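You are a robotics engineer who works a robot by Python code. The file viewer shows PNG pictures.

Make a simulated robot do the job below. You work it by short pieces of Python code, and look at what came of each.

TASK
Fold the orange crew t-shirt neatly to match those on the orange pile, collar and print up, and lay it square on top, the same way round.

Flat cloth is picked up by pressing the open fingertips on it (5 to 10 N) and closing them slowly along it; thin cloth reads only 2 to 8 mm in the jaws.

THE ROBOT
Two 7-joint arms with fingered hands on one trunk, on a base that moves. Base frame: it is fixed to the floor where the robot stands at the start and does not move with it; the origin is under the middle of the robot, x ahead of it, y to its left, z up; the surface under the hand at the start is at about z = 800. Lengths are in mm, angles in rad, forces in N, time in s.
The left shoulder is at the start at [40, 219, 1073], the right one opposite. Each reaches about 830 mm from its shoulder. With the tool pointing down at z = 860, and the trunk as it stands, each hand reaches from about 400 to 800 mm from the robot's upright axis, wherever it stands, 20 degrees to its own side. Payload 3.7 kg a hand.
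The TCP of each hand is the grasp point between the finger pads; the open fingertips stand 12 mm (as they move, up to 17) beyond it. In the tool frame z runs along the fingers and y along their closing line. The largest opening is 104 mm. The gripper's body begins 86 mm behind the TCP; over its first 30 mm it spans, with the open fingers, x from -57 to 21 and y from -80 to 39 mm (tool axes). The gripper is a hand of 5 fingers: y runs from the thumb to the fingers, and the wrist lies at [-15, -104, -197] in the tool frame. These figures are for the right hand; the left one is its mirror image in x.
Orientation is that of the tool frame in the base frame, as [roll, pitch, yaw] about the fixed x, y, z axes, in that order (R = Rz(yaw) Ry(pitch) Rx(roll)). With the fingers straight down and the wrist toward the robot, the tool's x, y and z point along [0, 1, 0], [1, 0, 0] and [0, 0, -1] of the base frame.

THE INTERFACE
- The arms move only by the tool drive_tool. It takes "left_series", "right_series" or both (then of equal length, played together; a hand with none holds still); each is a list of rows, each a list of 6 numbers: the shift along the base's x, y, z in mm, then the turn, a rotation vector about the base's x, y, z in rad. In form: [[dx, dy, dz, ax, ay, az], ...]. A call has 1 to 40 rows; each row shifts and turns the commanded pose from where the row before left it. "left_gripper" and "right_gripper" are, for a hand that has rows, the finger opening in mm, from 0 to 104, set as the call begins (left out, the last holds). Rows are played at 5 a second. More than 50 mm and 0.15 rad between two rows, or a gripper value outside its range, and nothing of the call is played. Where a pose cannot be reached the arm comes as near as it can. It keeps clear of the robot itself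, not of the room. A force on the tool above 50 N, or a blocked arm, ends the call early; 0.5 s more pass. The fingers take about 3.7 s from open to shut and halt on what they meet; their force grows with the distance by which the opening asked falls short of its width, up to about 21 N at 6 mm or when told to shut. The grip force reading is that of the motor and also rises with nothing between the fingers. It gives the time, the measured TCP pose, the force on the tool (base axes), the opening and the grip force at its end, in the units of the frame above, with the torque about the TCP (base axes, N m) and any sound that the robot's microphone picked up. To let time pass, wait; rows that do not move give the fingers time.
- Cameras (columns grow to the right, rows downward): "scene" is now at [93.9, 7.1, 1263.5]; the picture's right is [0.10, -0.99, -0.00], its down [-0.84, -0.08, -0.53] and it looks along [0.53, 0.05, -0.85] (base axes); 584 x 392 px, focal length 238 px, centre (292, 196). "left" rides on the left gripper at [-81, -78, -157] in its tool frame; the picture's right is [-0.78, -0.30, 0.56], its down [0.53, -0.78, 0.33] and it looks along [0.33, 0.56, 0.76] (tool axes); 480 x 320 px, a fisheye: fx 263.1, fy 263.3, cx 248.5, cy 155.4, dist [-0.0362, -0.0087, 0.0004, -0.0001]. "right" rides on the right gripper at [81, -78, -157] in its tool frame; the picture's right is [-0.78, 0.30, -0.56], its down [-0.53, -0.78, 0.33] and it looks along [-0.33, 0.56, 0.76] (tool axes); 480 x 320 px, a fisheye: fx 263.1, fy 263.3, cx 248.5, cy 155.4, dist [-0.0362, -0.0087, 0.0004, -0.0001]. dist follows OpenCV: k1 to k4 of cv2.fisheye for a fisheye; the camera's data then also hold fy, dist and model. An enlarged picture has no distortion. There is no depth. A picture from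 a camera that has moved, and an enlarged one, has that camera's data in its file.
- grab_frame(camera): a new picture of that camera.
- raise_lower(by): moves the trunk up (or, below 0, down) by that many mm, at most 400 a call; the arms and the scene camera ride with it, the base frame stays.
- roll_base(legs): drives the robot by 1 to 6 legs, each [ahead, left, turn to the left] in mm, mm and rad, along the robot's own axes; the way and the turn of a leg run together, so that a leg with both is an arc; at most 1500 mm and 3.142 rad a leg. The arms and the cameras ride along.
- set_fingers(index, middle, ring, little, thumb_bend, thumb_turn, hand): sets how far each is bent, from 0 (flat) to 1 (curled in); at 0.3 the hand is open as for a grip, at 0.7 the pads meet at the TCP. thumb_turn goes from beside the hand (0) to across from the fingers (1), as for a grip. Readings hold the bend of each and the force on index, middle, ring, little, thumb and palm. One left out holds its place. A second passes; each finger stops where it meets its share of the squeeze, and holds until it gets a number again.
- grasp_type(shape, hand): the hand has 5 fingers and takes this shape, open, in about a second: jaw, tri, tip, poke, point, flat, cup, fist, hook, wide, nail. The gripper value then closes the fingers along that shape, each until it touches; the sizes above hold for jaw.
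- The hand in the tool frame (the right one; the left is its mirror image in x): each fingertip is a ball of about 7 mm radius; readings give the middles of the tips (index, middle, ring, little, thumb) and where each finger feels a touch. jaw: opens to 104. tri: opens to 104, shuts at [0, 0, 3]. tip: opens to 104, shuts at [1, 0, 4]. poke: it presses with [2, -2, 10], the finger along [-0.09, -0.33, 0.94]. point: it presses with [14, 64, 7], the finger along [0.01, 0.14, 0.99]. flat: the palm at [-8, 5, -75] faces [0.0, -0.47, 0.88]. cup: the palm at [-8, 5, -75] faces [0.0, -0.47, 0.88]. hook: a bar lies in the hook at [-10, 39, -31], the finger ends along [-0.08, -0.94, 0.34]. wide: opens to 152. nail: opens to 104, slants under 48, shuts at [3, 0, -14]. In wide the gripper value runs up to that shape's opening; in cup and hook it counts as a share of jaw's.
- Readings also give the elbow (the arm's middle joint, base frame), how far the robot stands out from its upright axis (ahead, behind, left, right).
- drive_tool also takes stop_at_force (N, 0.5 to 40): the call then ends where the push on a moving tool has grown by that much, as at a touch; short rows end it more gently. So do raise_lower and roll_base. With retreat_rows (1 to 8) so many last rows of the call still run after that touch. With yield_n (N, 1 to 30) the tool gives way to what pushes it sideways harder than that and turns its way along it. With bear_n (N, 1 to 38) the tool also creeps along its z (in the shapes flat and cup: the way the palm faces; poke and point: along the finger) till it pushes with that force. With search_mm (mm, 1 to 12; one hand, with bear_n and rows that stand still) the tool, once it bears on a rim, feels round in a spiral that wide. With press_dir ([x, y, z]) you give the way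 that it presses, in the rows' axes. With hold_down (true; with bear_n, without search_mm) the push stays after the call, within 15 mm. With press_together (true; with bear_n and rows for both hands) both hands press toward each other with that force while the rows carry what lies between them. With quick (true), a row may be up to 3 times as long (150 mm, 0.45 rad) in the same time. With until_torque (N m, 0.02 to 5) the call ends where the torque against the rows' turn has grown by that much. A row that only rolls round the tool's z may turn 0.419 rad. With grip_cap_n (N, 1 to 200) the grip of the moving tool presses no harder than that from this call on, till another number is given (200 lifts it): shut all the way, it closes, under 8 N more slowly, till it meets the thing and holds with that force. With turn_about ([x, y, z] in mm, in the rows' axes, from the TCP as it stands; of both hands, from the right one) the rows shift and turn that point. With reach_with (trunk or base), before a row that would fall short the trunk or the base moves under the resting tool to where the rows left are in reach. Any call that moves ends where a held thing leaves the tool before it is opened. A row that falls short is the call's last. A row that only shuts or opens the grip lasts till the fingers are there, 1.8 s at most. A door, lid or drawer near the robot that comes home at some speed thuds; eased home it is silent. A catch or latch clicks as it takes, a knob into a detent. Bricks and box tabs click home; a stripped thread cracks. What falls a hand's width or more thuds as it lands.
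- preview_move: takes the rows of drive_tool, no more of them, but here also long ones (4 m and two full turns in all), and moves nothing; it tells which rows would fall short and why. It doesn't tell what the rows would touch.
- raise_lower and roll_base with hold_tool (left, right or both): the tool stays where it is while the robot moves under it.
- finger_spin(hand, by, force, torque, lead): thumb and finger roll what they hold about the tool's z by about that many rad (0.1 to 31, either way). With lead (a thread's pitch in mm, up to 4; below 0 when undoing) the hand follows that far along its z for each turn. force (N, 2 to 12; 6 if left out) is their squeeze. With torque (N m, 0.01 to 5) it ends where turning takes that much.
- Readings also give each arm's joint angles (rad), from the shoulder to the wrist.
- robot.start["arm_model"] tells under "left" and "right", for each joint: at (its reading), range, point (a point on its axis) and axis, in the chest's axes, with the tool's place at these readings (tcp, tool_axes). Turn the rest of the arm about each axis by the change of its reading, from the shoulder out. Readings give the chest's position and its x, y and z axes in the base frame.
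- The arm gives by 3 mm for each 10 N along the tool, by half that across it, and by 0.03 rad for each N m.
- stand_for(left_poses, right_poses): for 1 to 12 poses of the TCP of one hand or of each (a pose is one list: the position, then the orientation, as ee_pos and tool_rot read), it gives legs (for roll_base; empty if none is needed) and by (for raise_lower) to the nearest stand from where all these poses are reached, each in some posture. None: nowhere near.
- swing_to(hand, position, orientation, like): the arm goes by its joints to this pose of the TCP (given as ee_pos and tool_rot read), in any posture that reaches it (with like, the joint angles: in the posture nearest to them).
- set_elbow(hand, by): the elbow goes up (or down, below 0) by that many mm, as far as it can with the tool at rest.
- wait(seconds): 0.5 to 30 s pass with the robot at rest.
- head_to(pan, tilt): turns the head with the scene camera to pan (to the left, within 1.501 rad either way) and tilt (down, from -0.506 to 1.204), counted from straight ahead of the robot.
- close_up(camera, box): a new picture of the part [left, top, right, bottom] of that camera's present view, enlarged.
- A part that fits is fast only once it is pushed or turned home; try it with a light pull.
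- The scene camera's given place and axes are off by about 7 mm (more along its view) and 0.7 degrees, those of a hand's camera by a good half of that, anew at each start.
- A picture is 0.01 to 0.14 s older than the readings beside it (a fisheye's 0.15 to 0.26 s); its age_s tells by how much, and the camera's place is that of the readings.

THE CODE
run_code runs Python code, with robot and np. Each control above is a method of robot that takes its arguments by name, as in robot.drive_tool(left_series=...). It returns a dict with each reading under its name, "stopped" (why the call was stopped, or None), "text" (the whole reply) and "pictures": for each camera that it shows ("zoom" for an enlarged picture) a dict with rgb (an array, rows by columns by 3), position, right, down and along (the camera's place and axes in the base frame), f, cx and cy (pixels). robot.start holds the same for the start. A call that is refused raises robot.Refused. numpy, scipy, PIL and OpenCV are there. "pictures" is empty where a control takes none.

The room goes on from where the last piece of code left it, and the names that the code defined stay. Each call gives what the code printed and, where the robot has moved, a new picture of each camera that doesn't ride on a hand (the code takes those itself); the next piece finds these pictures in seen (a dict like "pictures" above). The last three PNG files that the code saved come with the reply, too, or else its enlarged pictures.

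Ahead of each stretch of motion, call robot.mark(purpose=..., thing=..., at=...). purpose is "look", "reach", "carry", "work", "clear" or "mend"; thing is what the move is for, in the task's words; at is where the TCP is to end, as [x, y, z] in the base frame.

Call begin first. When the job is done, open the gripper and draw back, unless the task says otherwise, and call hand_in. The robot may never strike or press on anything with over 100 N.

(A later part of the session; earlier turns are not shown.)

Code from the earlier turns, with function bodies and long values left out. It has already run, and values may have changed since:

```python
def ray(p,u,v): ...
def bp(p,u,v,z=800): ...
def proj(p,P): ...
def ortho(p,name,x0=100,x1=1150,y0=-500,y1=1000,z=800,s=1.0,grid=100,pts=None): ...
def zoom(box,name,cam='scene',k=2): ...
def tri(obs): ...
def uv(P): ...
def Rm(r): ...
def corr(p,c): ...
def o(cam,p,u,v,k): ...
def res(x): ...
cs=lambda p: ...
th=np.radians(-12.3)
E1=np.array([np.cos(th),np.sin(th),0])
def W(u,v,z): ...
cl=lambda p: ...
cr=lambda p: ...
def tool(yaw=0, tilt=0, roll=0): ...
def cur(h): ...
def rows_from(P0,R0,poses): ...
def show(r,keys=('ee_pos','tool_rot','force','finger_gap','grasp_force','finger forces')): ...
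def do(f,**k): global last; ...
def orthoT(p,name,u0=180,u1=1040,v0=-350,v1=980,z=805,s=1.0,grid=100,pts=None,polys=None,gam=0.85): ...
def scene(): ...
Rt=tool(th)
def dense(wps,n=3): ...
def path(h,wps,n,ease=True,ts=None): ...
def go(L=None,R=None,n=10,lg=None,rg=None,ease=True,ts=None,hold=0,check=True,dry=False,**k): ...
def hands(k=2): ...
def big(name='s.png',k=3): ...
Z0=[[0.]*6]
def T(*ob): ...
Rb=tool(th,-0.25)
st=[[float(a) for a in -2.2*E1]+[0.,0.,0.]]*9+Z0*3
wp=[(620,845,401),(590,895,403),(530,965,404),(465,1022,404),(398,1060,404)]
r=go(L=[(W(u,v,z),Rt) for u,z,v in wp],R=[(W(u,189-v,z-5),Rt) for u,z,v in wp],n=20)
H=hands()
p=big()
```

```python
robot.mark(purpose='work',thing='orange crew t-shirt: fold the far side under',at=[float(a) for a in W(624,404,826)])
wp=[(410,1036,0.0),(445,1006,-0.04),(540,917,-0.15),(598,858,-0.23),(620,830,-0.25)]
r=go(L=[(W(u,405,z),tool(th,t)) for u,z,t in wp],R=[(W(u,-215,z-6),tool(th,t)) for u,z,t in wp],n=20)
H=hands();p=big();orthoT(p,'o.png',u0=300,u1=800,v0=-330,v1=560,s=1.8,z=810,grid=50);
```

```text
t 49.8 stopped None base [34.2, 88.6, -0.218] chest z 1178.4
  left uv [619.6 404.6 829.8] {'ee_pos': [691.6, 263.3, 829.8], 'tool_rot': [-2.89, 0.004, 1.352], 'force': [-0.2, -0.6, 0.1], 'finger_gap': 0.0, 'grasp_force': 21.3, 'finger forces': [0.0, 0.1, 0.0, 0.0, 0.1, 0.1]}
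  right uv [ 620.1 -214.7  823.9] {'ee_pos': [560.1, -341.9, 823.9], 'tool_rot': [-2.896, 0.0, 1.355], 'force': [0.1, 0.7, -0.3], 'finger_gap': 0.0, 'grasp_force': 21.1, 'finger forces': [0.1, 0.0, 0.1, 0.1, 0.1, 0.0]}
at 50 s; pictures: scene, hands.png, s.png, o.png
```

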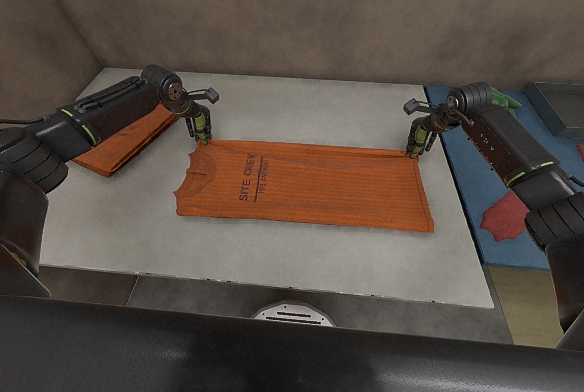

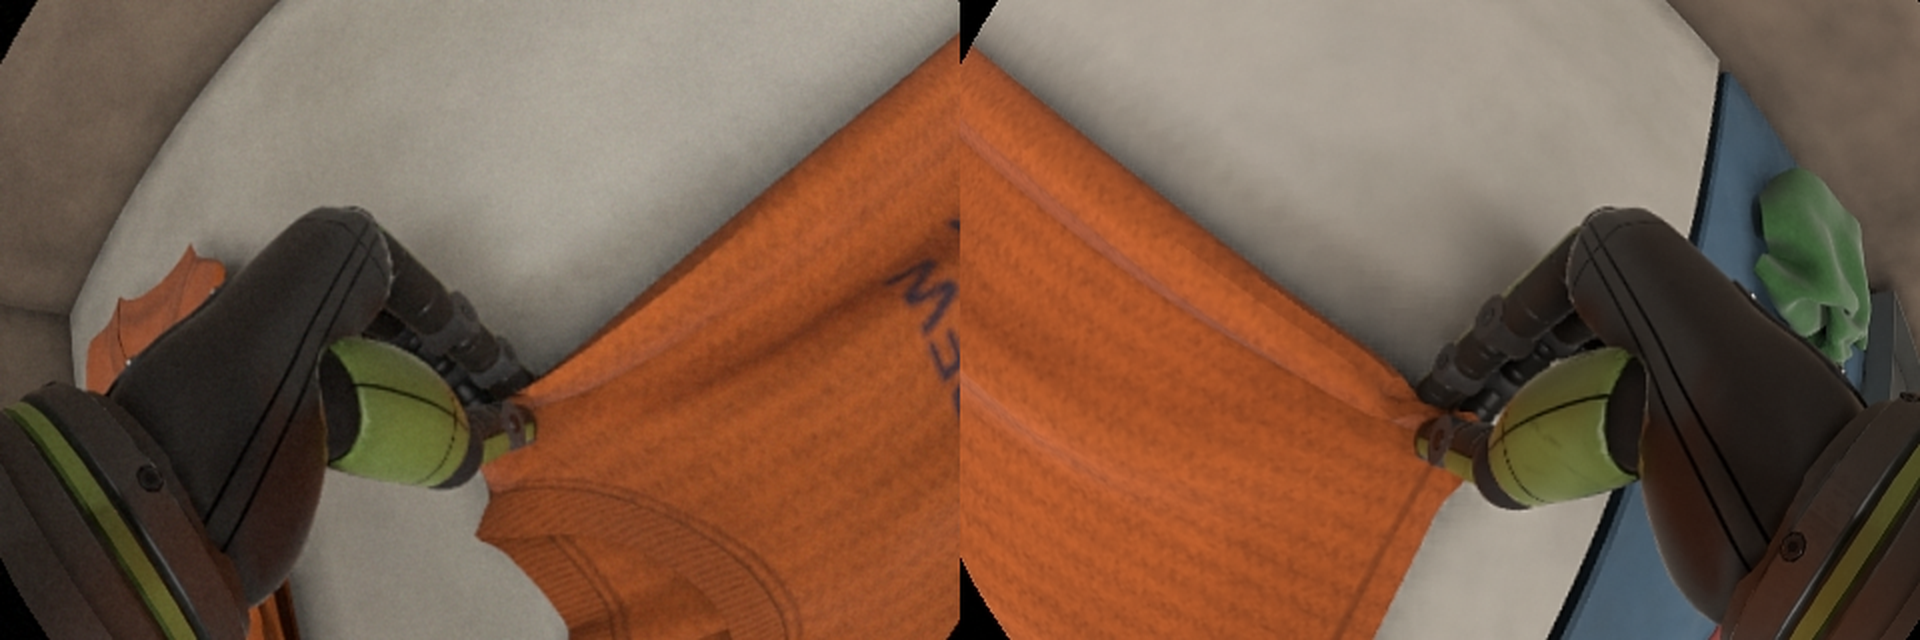

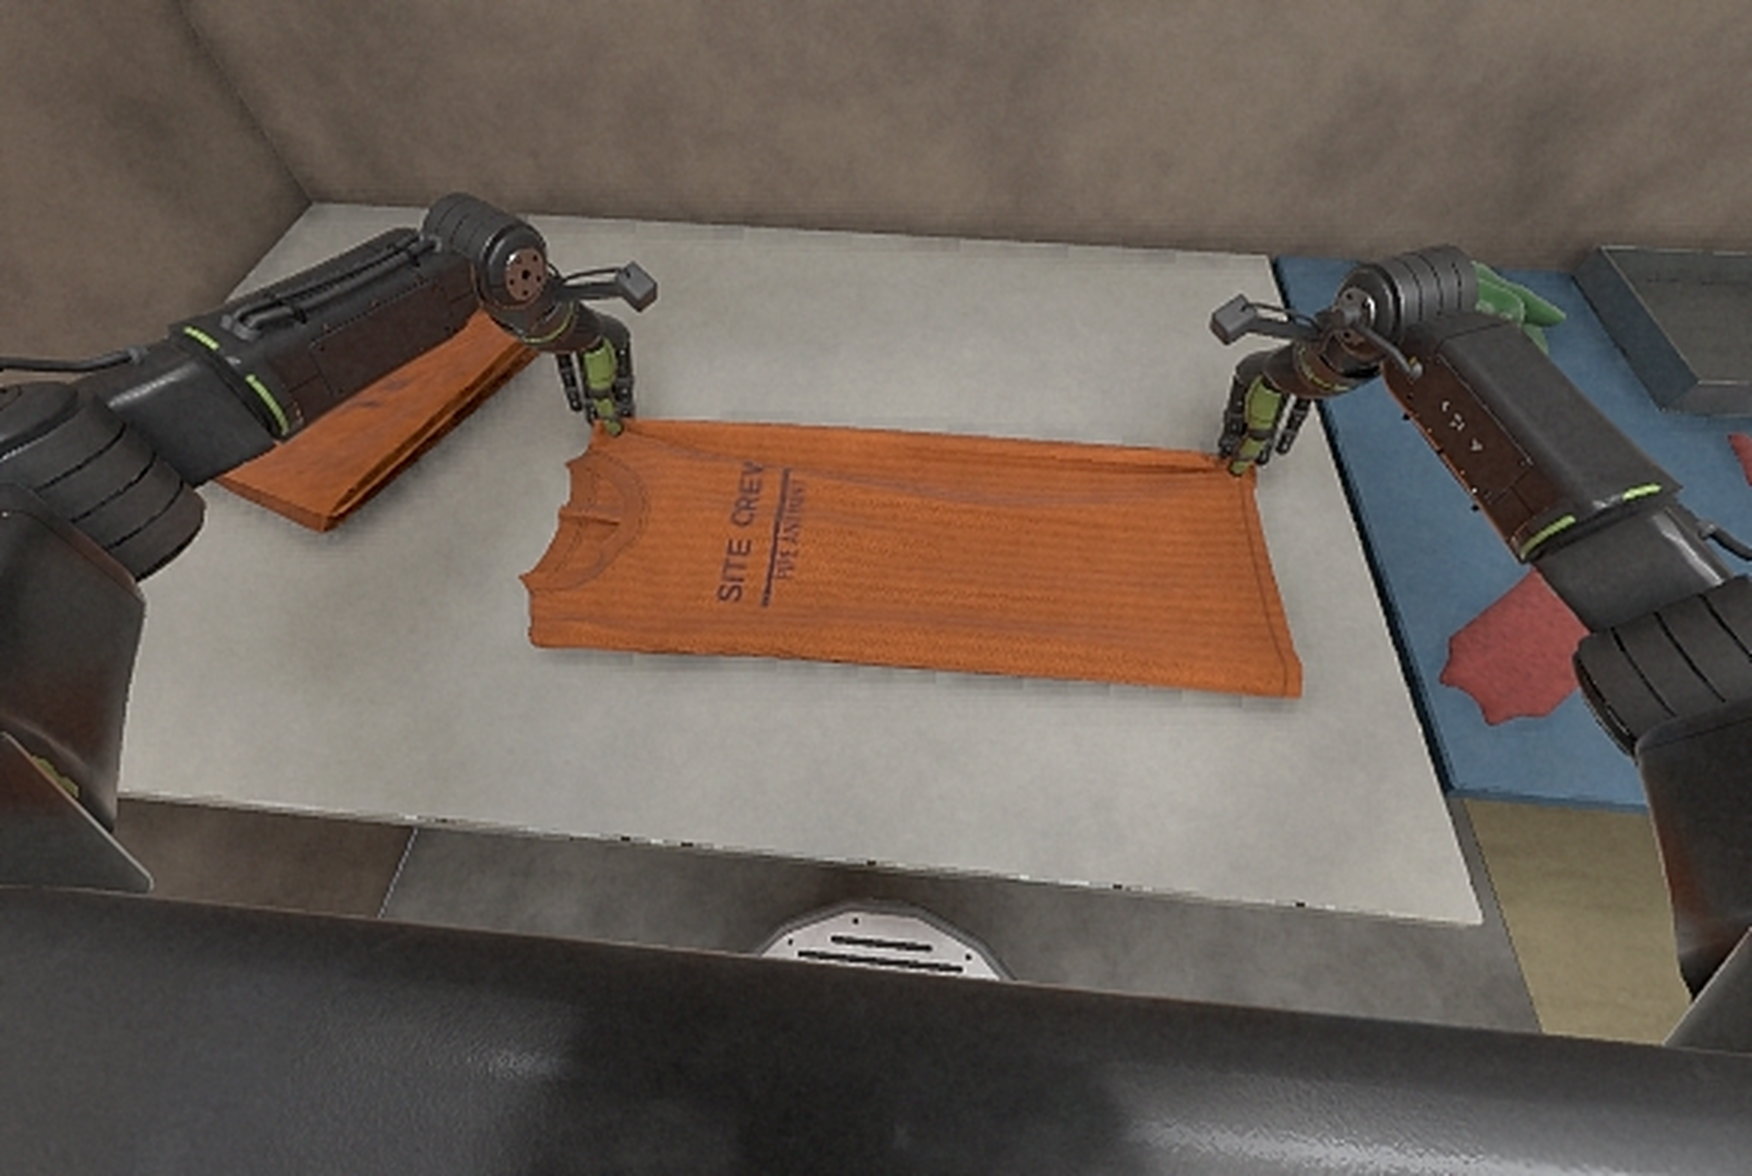

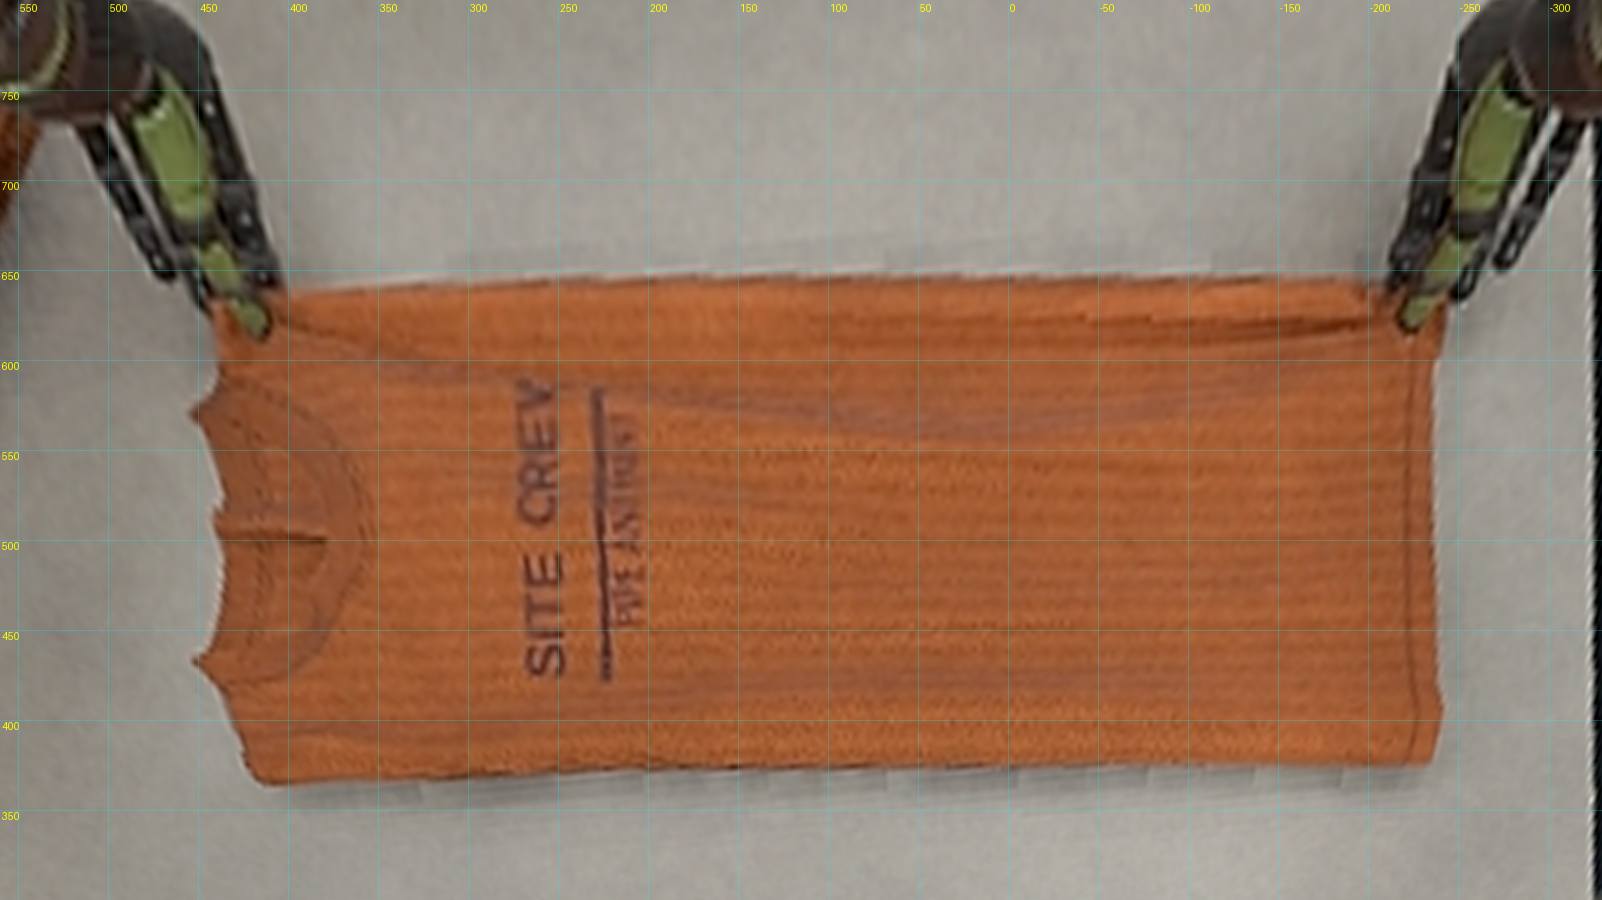

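```python
r=go(L=[(W(640,405,826),Rb)],R=[(W(633,-215,820),Rb)],n=4)
H=hands();p=big();orthoT(p,'o.png',u0=300,u1=800,v0=-330,v1=560,s=1.8,z=810,grid=50);
```

```text
t 51.4 stopped None base [34.2, 88.6, -0.218] chest z 1178.4
  left uv [640.9 404.8 825.8] {'ee_pos': [712.4, 259.0, 825.8], 'tool_rot': [-2.889, -0.005, 1.353], 'force': [-0.5, -0.8, 0.3], 'finger_gap': 0.0, 'grasp_force': 21.5, 'finger forces': [0.0, 0.0, 0.1, 0.0, 0.0, 0.1]}
  right uv [ 632.7 -216.   820.5] {'ee_pos': [572.2, -345.8, 820.5], 'tool_rot': [-2.887, 0.002, 1.355], 'force': [0.1, 0.7, -0.4], 'finger_gap': 0.0, 'grasp_force': 20.9, 'finger forces': [0.0, 0.0, 0.0, 0.0, 0.0, 0.0]}
at 51 s; pictures: scene, hands.png, s.png, o.png
```

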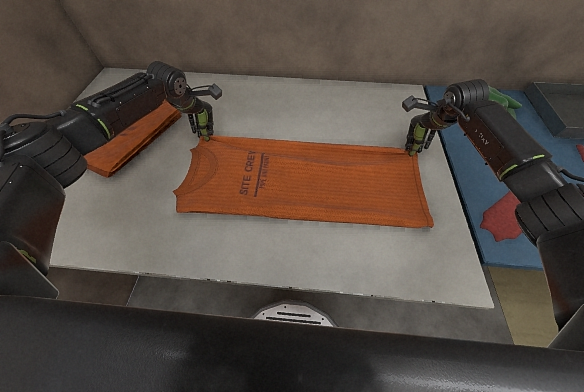

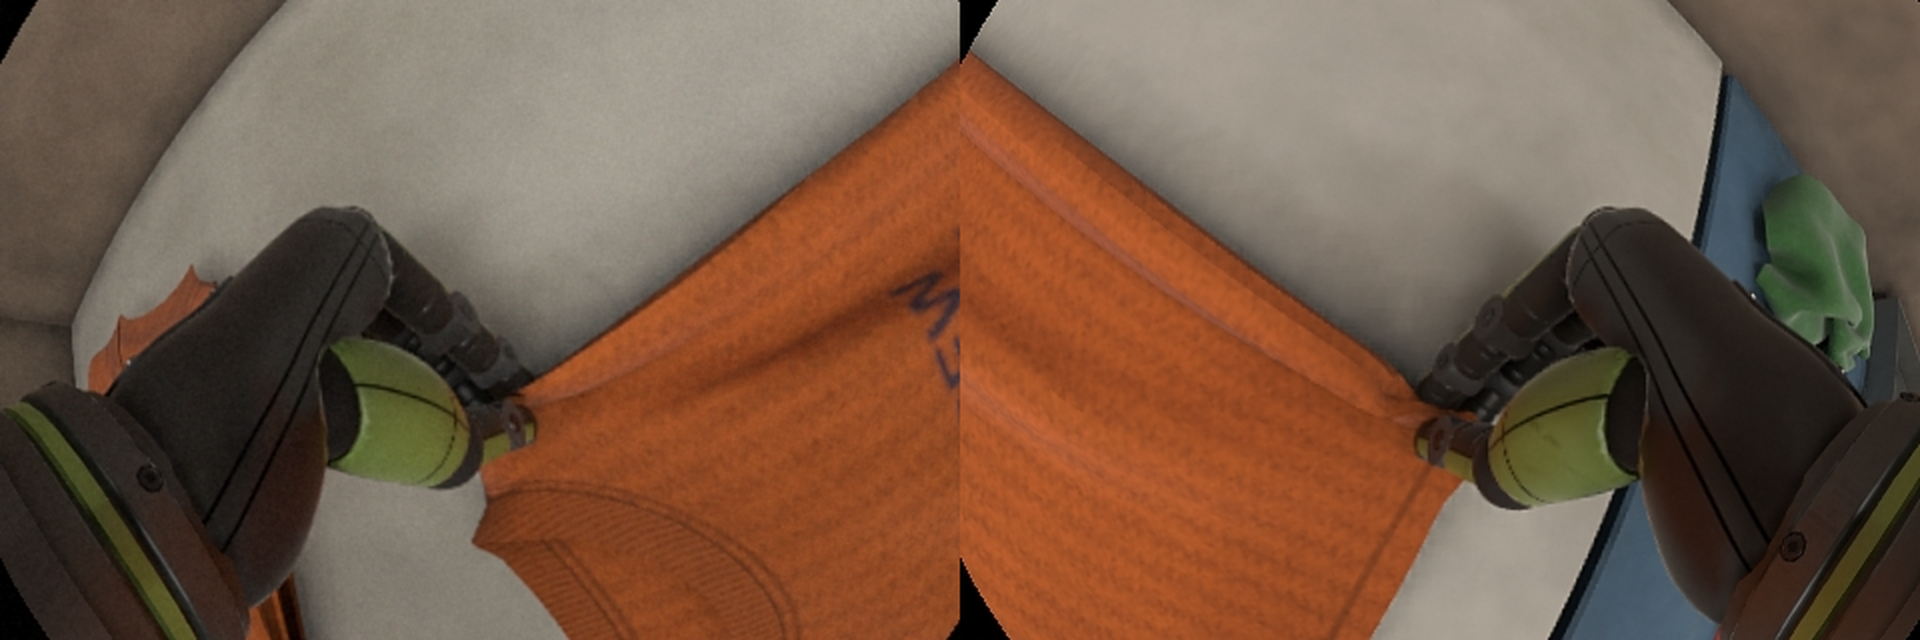

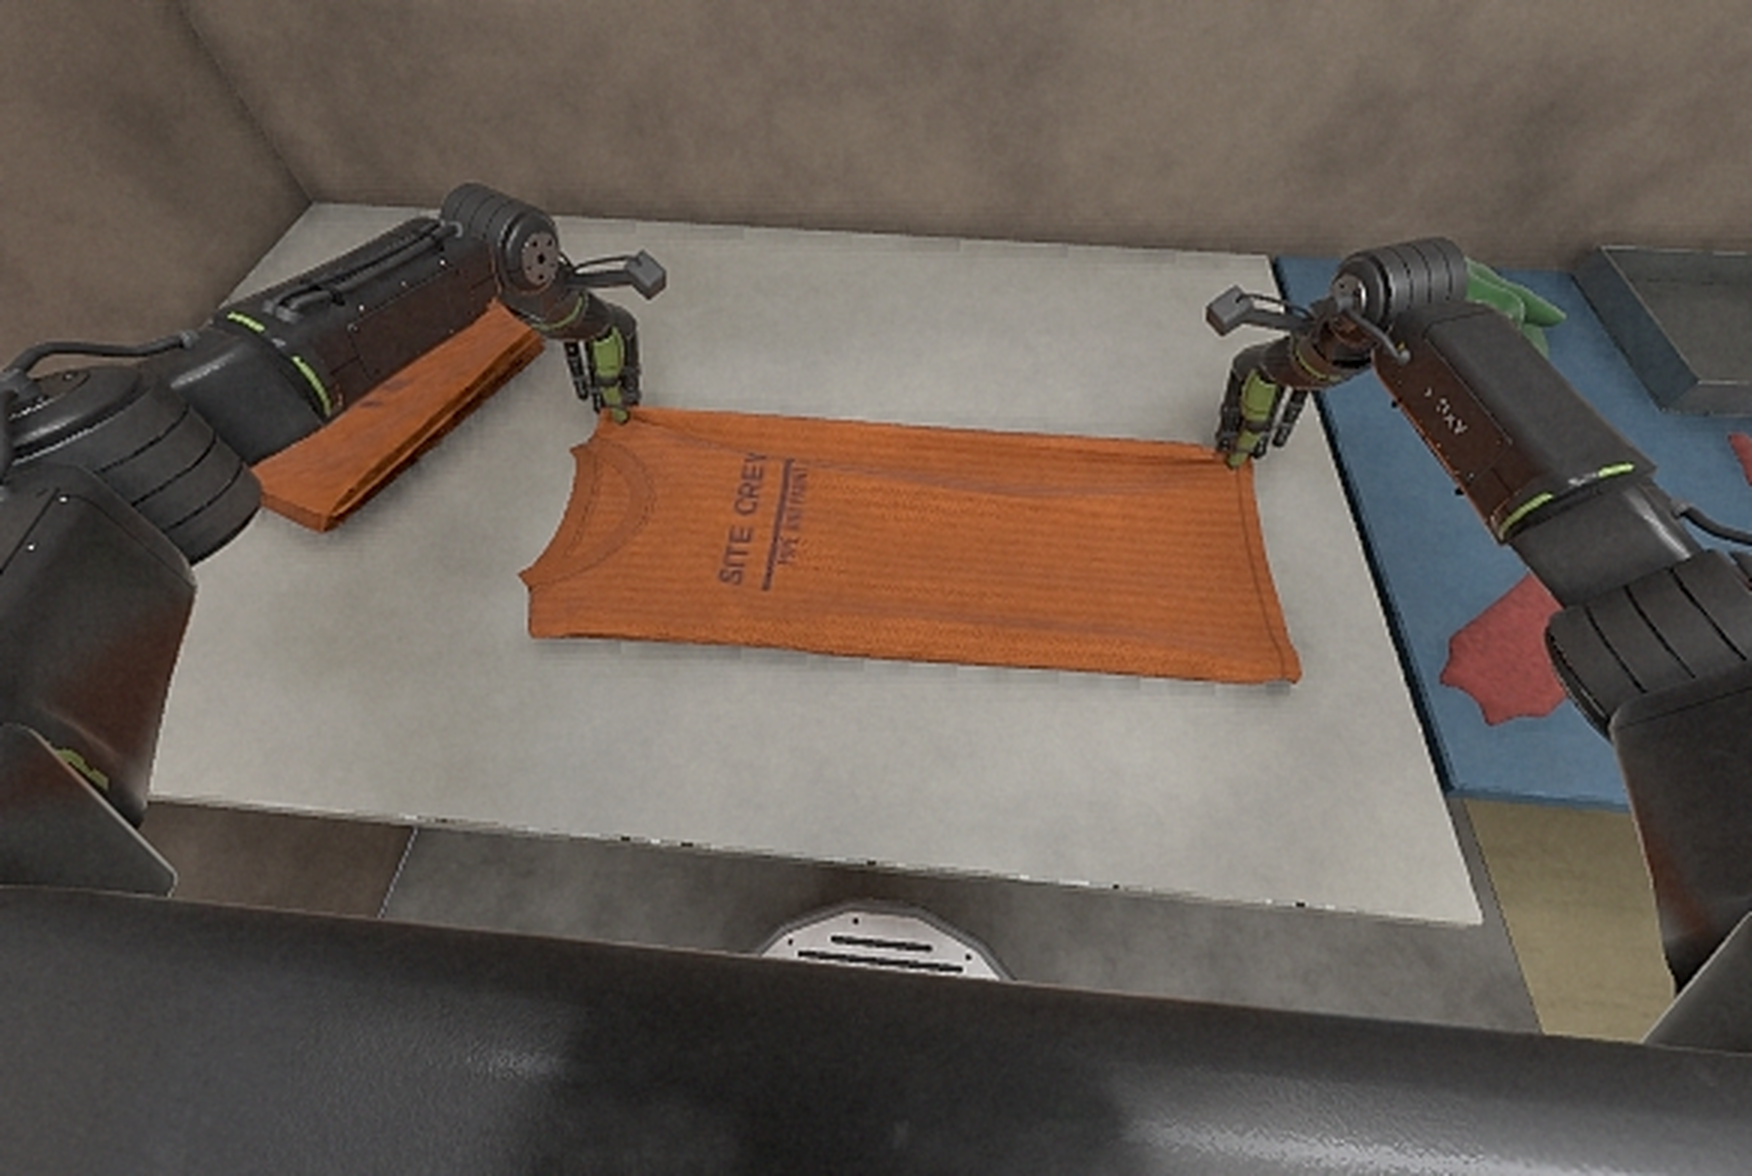

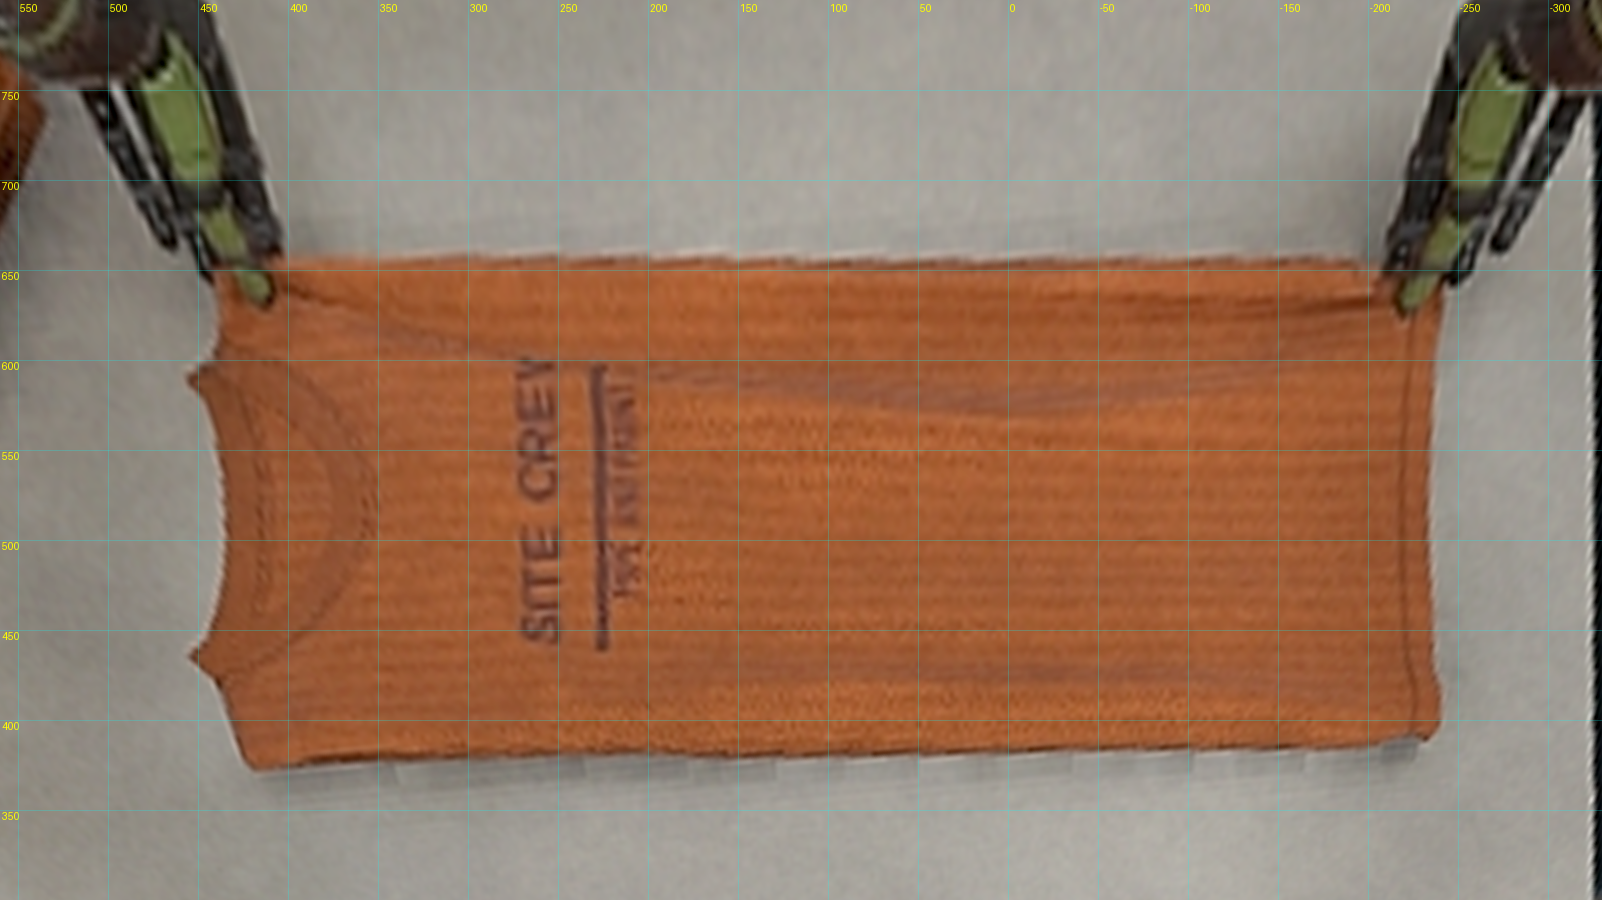

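```python
a=cl(zoom([330,10,480,250],'a',cam='left'));c=cr(zoom([0,10,150,250],'c',cam='right'));b=cs(zoom([200,115,380,235],'b'))
```

```text
at 51 s; pictures: a.png, c.png, b.png
```

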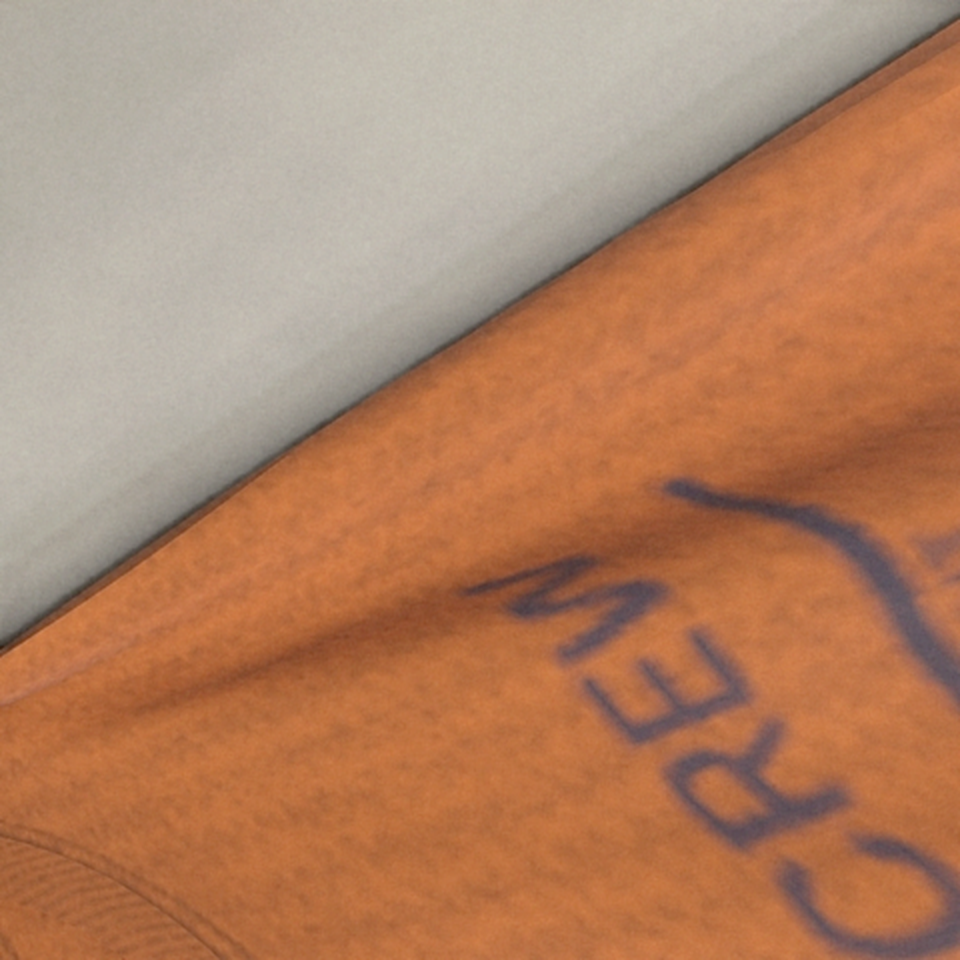

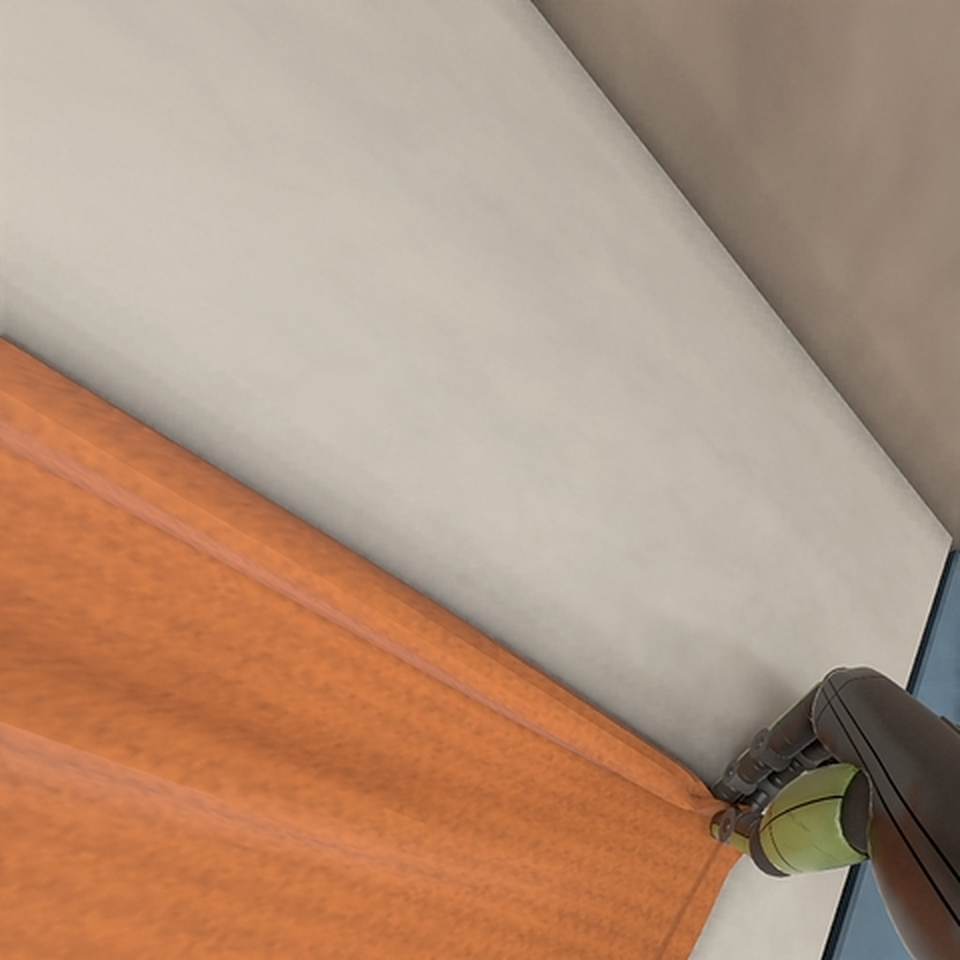

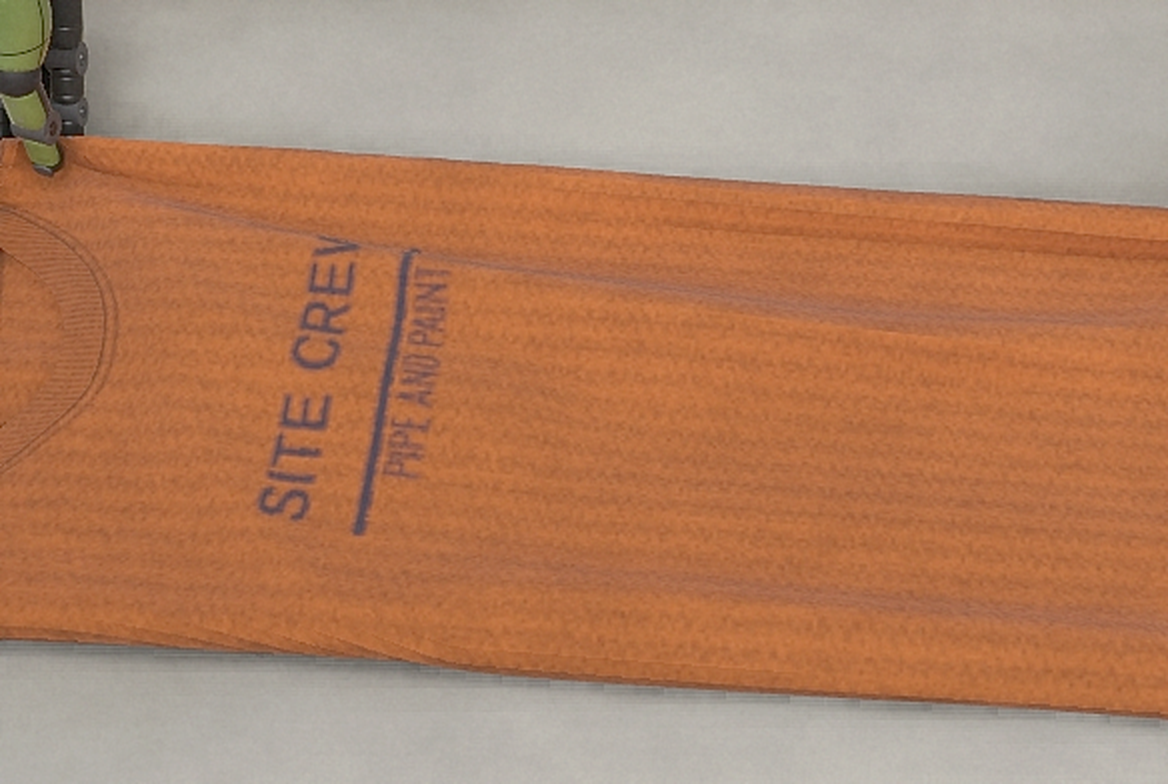

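```python
n=np.cross(ray(b,358/2,533/2),ray(b,409/2,252/2))
for u_,v_ in[(670,486),(720,502),(780,510),(830,530),(870,565),(910,625),(955,695)]:
    d=ray(a,u_/2,v_/2);t=(b['position']-a['position'])@n/(d@n);print(uv(a['position']+t*d))
robot.mark(purpose='clear',thing='orange crew t-shirt',at=[float(a) for a in W(620,440,920)])
r=do('drive_tool',left_series=Z0*5,right_series=Z0*5,left_gripper=28,right_gripper=28)
r=go(L=[(W(647,418,846),Rb),(W(620,440,920),tool(th,-0.05))],R=[(W(640,-229,841),Rb),(W(615,-250,915),tool(th,-0.05))],n=6,lg=50,rg=50)
H=hands();p=big();orthoT(p,'o.png',u0=300,u1=800,v0=-330,v1=560,s=1.8,z=812,grid=50);
```

```text
[595.7 227.4 815.2]
[588.9 226.4 819.2]
[583.6 224.9 825.1]
[577.5 224.2 827.7]
[569.8 224.2 827.1]
[558.1 224.8 823.2]
[544.6 225.6 818.5]
t 53.2 stopped None base [34.2, 88.6, -0.218] chest z 1178.4
  left uv [640.9 405.1 825.8] {'ee_pos': [712.5, 259.3, 825.8], 'tool_rot': [-2.888, -0.007, 1.353], 'force': [-0.1, 0.0, -0.1], 'finger_gap': 28.7, 'grasp_force': 0.0, 'finger forces': [0.0, 0.0, 0.1, 0.0, 0.1, 0.0]}
  right uv [ 632.8 -216.3  820.4] {'ee_pos': [572.2, -346.1, 820.4], 'tool_rot': [-2.887, 0.002, 1.355], 'force': [0.2, 0.0, -0.6], 'finger_gap': 26.9, 'grasp_force': 0.0, 'finger forces': [0.0, 0.0, 0.0, 0.1, 0.0, 0.0]}
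t 55.0 stopped None base [34.2, 88.6, -0.218] chest z 1179.8
  left uv [620.  440.1 919.4] {'ee_pos': [699.5, 297.9, 919.4], 'tool_rot': [-3.09, 0.002, 1.36], 'force': [0.3, -0.1, 0.0], 'finger_gap': 49.3, 'grasp_force': 0.1, 'finger forces': [0.0, 0.0, 0.0, 0.1, 0.0, 0.0]}
  right uv [ 615.8 -249.6  914.6] {'ee_pos': [548.5, -375.1, 914.6], 'tool_rot': [-3.087, 0.0, 1.354], 'force': [-0.2, 0.2, -0.6], 'finger_gap': 49.7, 'grasp_force': 0.1, 'finger forces': [0.0, 0.1, 0.1, 0.1, 0.1, 0.1]}
at 55 s; pictures: scene, hands.png, s.png, o.png
```

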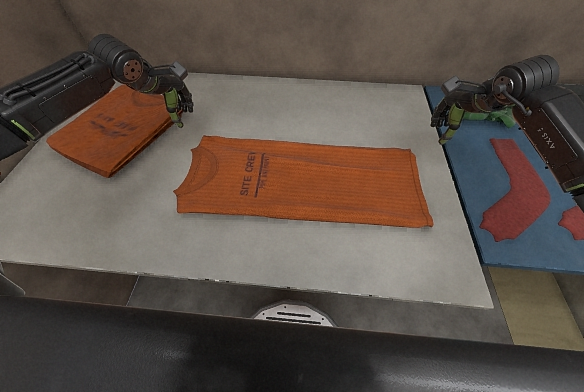

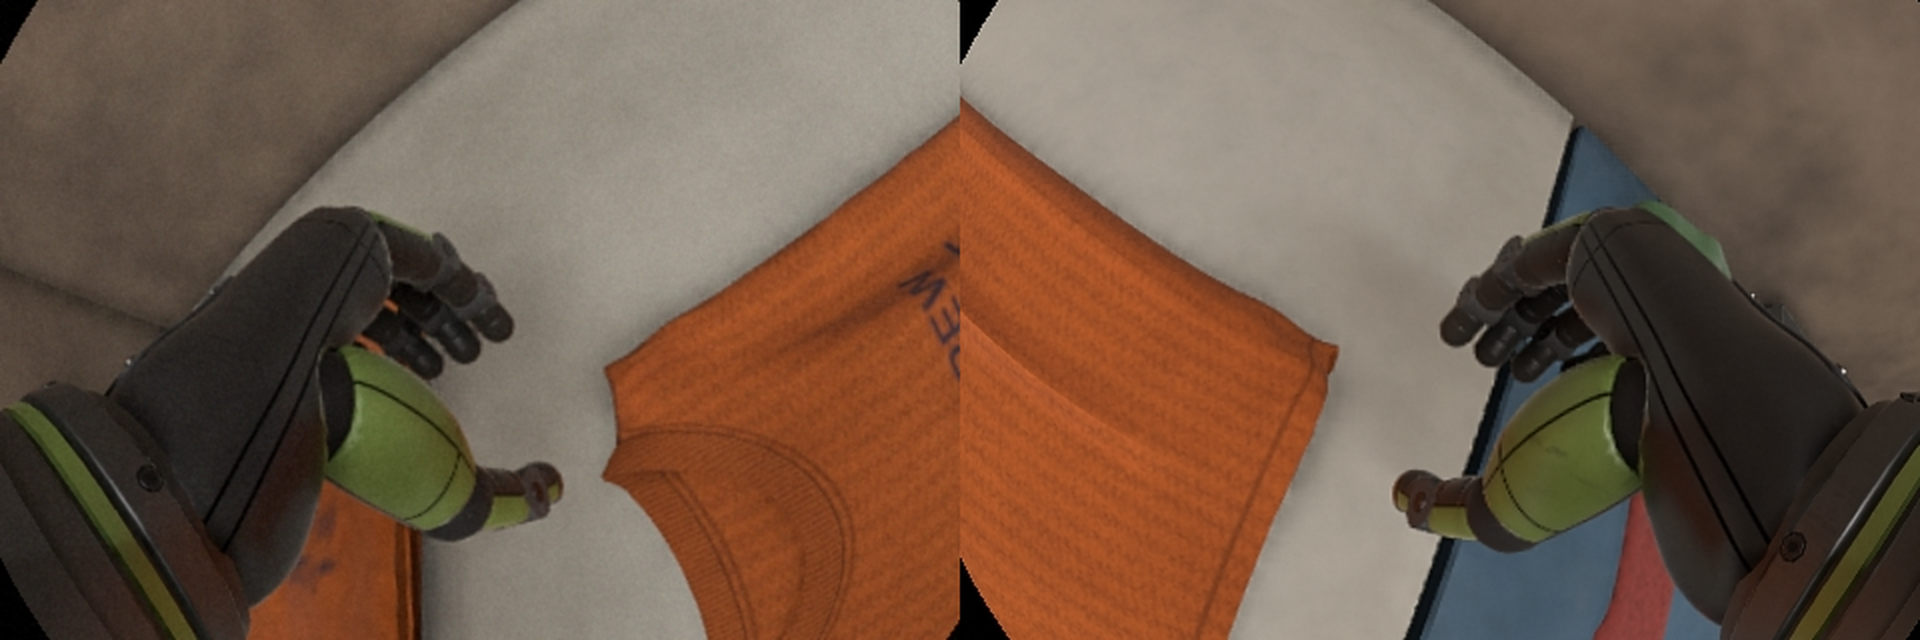

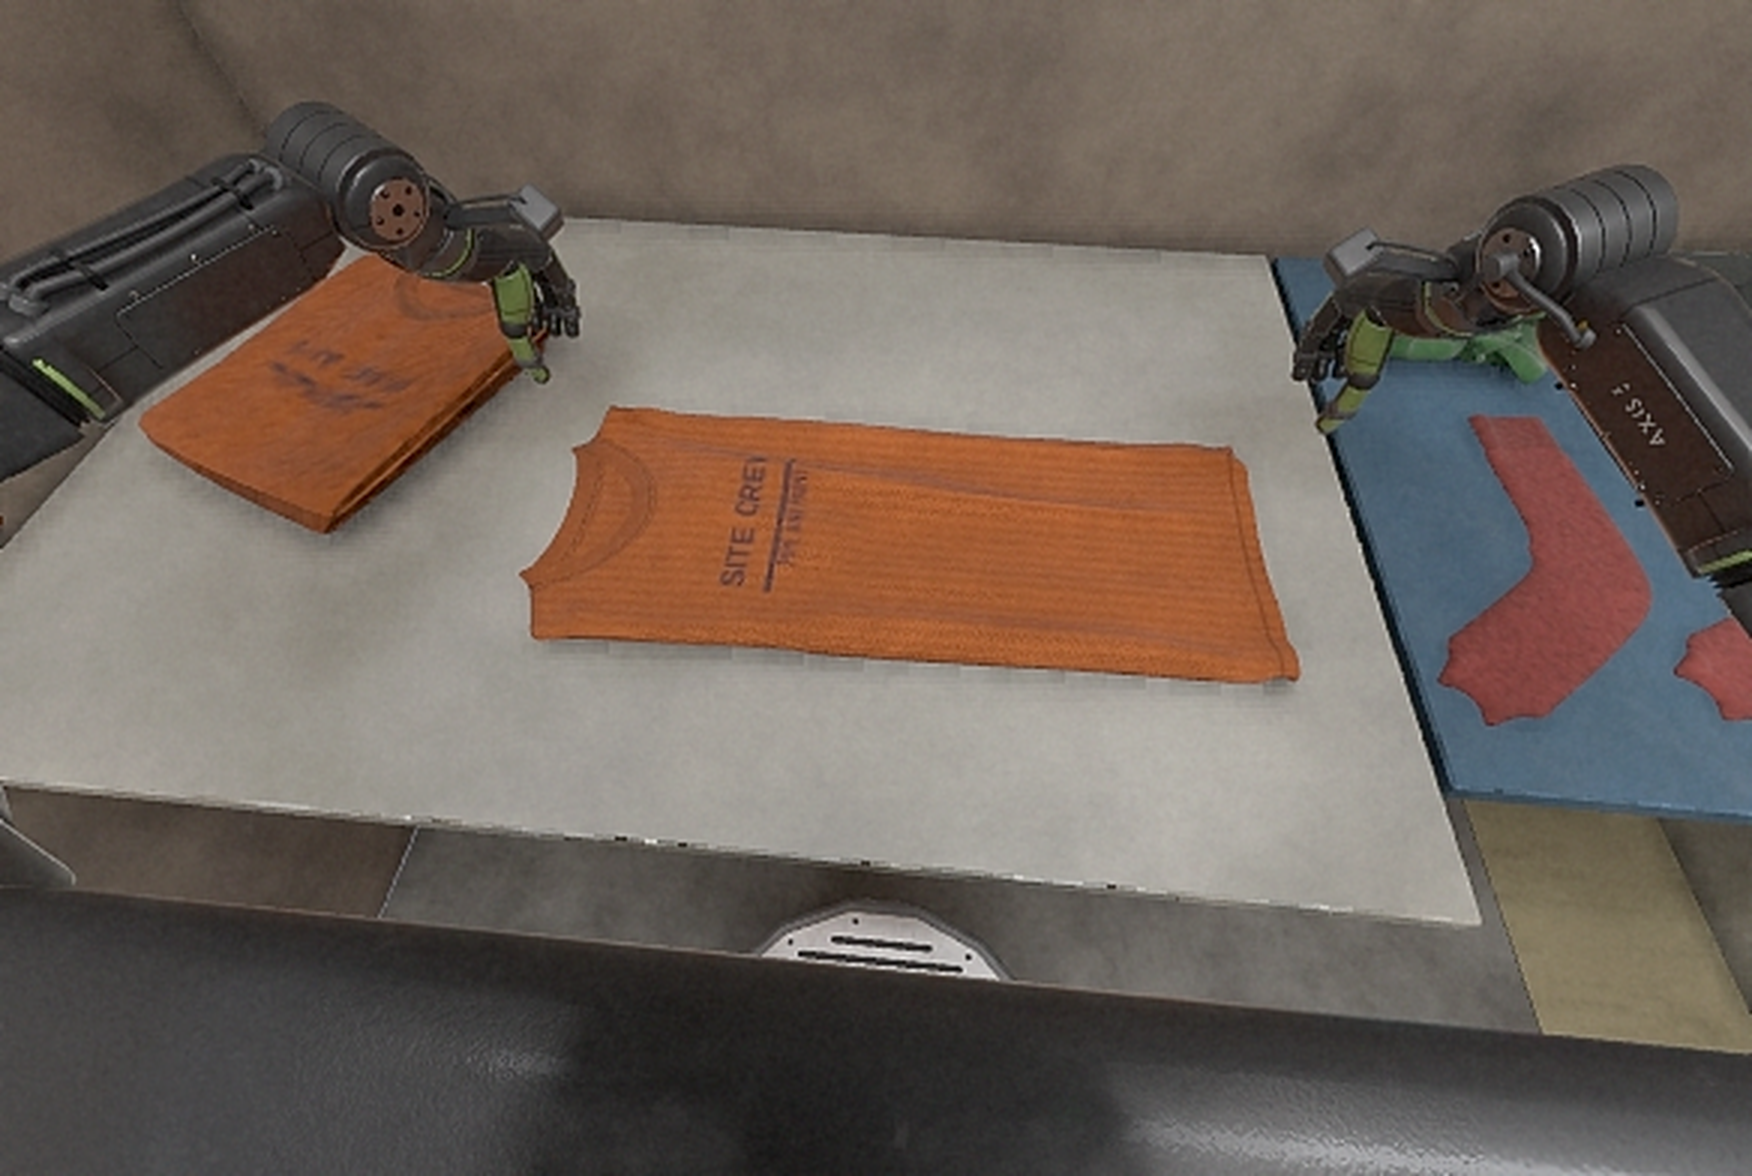

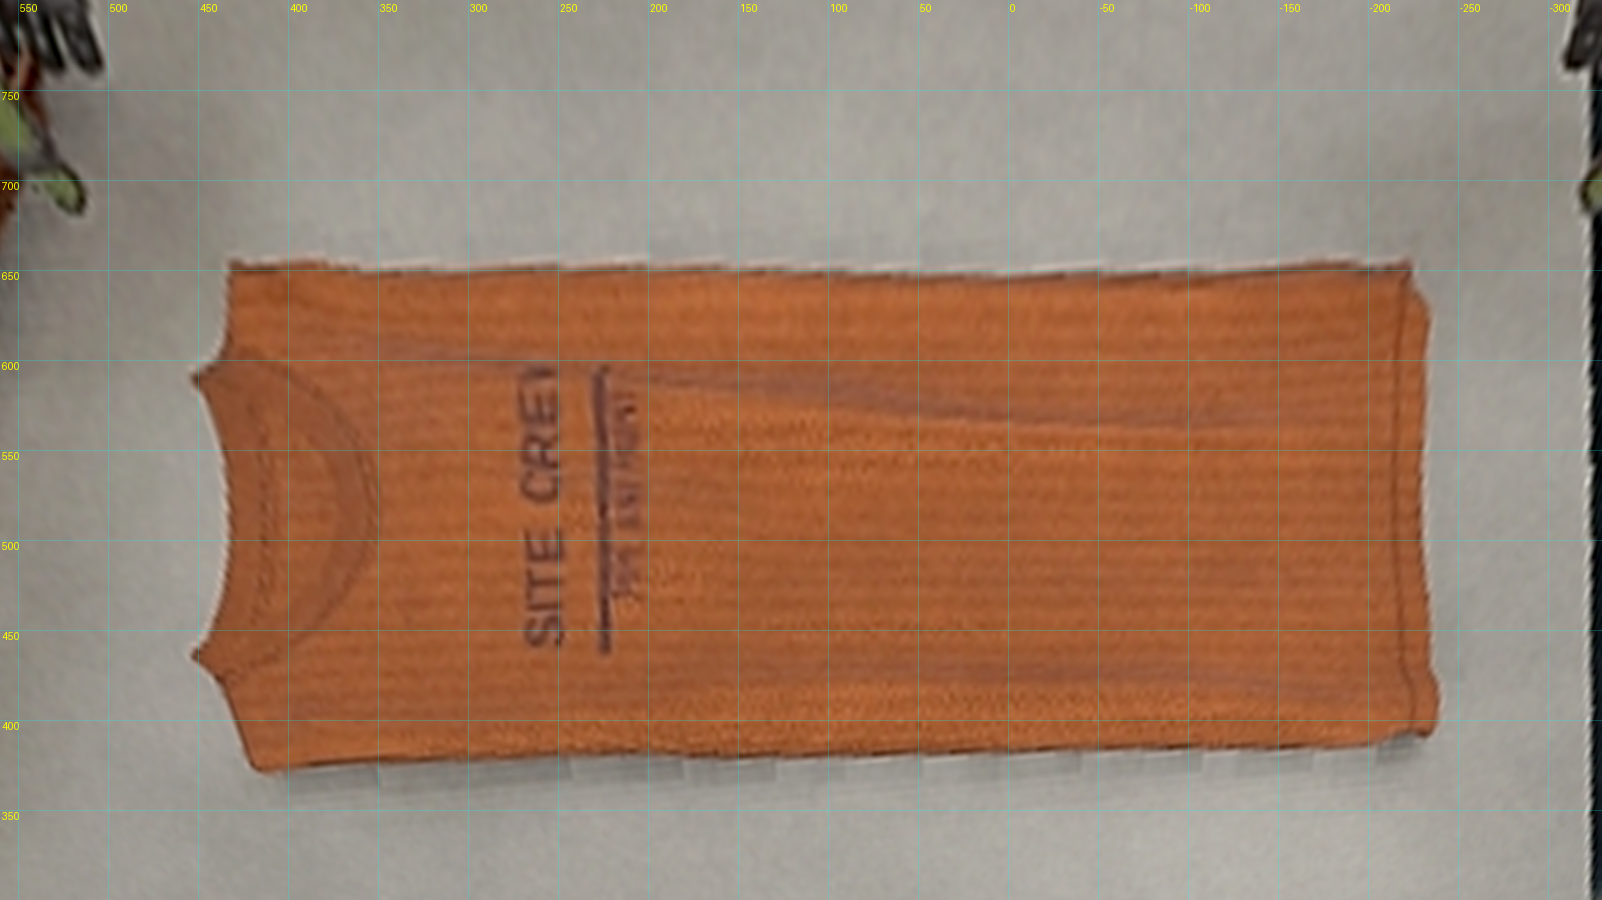

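```python
pstrip=p
robot.mark(purpose='look',thing='orange pile and the wall beside it',at=[float(a) for a in cur('left')[0]])
r=do('head_to',pan=0.75,tilt=0.95)
p=big();print(r['left_elbow'],r['right_elbow'],r['stands out'],r['left_joint angles'],r['right_joint angles'])
```

```text
t 56.4 stopped None base [34.2, 88.6, -0.218] chest z 1179.8
  left uv [619.7 440.2 919.7] {'ee_pos': [699.3, 298.1, 919.7], 'tool_rot': [-3.09, 0.002, 1.358], 'force': [0.0, 0.1, -0.1], 'finger_gap': 49.3, 'grasp_force': 0.1, 'finger forces': [0.0, 0.0, 0.1, 0.0, 0.0, 0.0]}
  right uv [ 615.4 -249.7  914.2] {'ee_pos': [548.1, -375.1, 914.2], 'tool_rot': [-3.087, 0.0, 1.354], 'force': [0.0, 0.1, -0.4], 'finger_gap': 49.7, 'grasp_force': 0.0, 'finger forces': [0.1, 0.0, 0.0, 0.0, 0.0, 0.1]}
[363.1, 494.0, 1125.1] [165.1, -396.1, 1063.1] [670.0, 330.0, 530.0, 520.0] [1.274, 0.949, -1.297, 1.401, 1.122, -1.037, 0.51] [0.963, 0.84, -0.794, 1.415, -2.231, 1.23, -2.754]
at 56 s; pictures: scene, s.png
```

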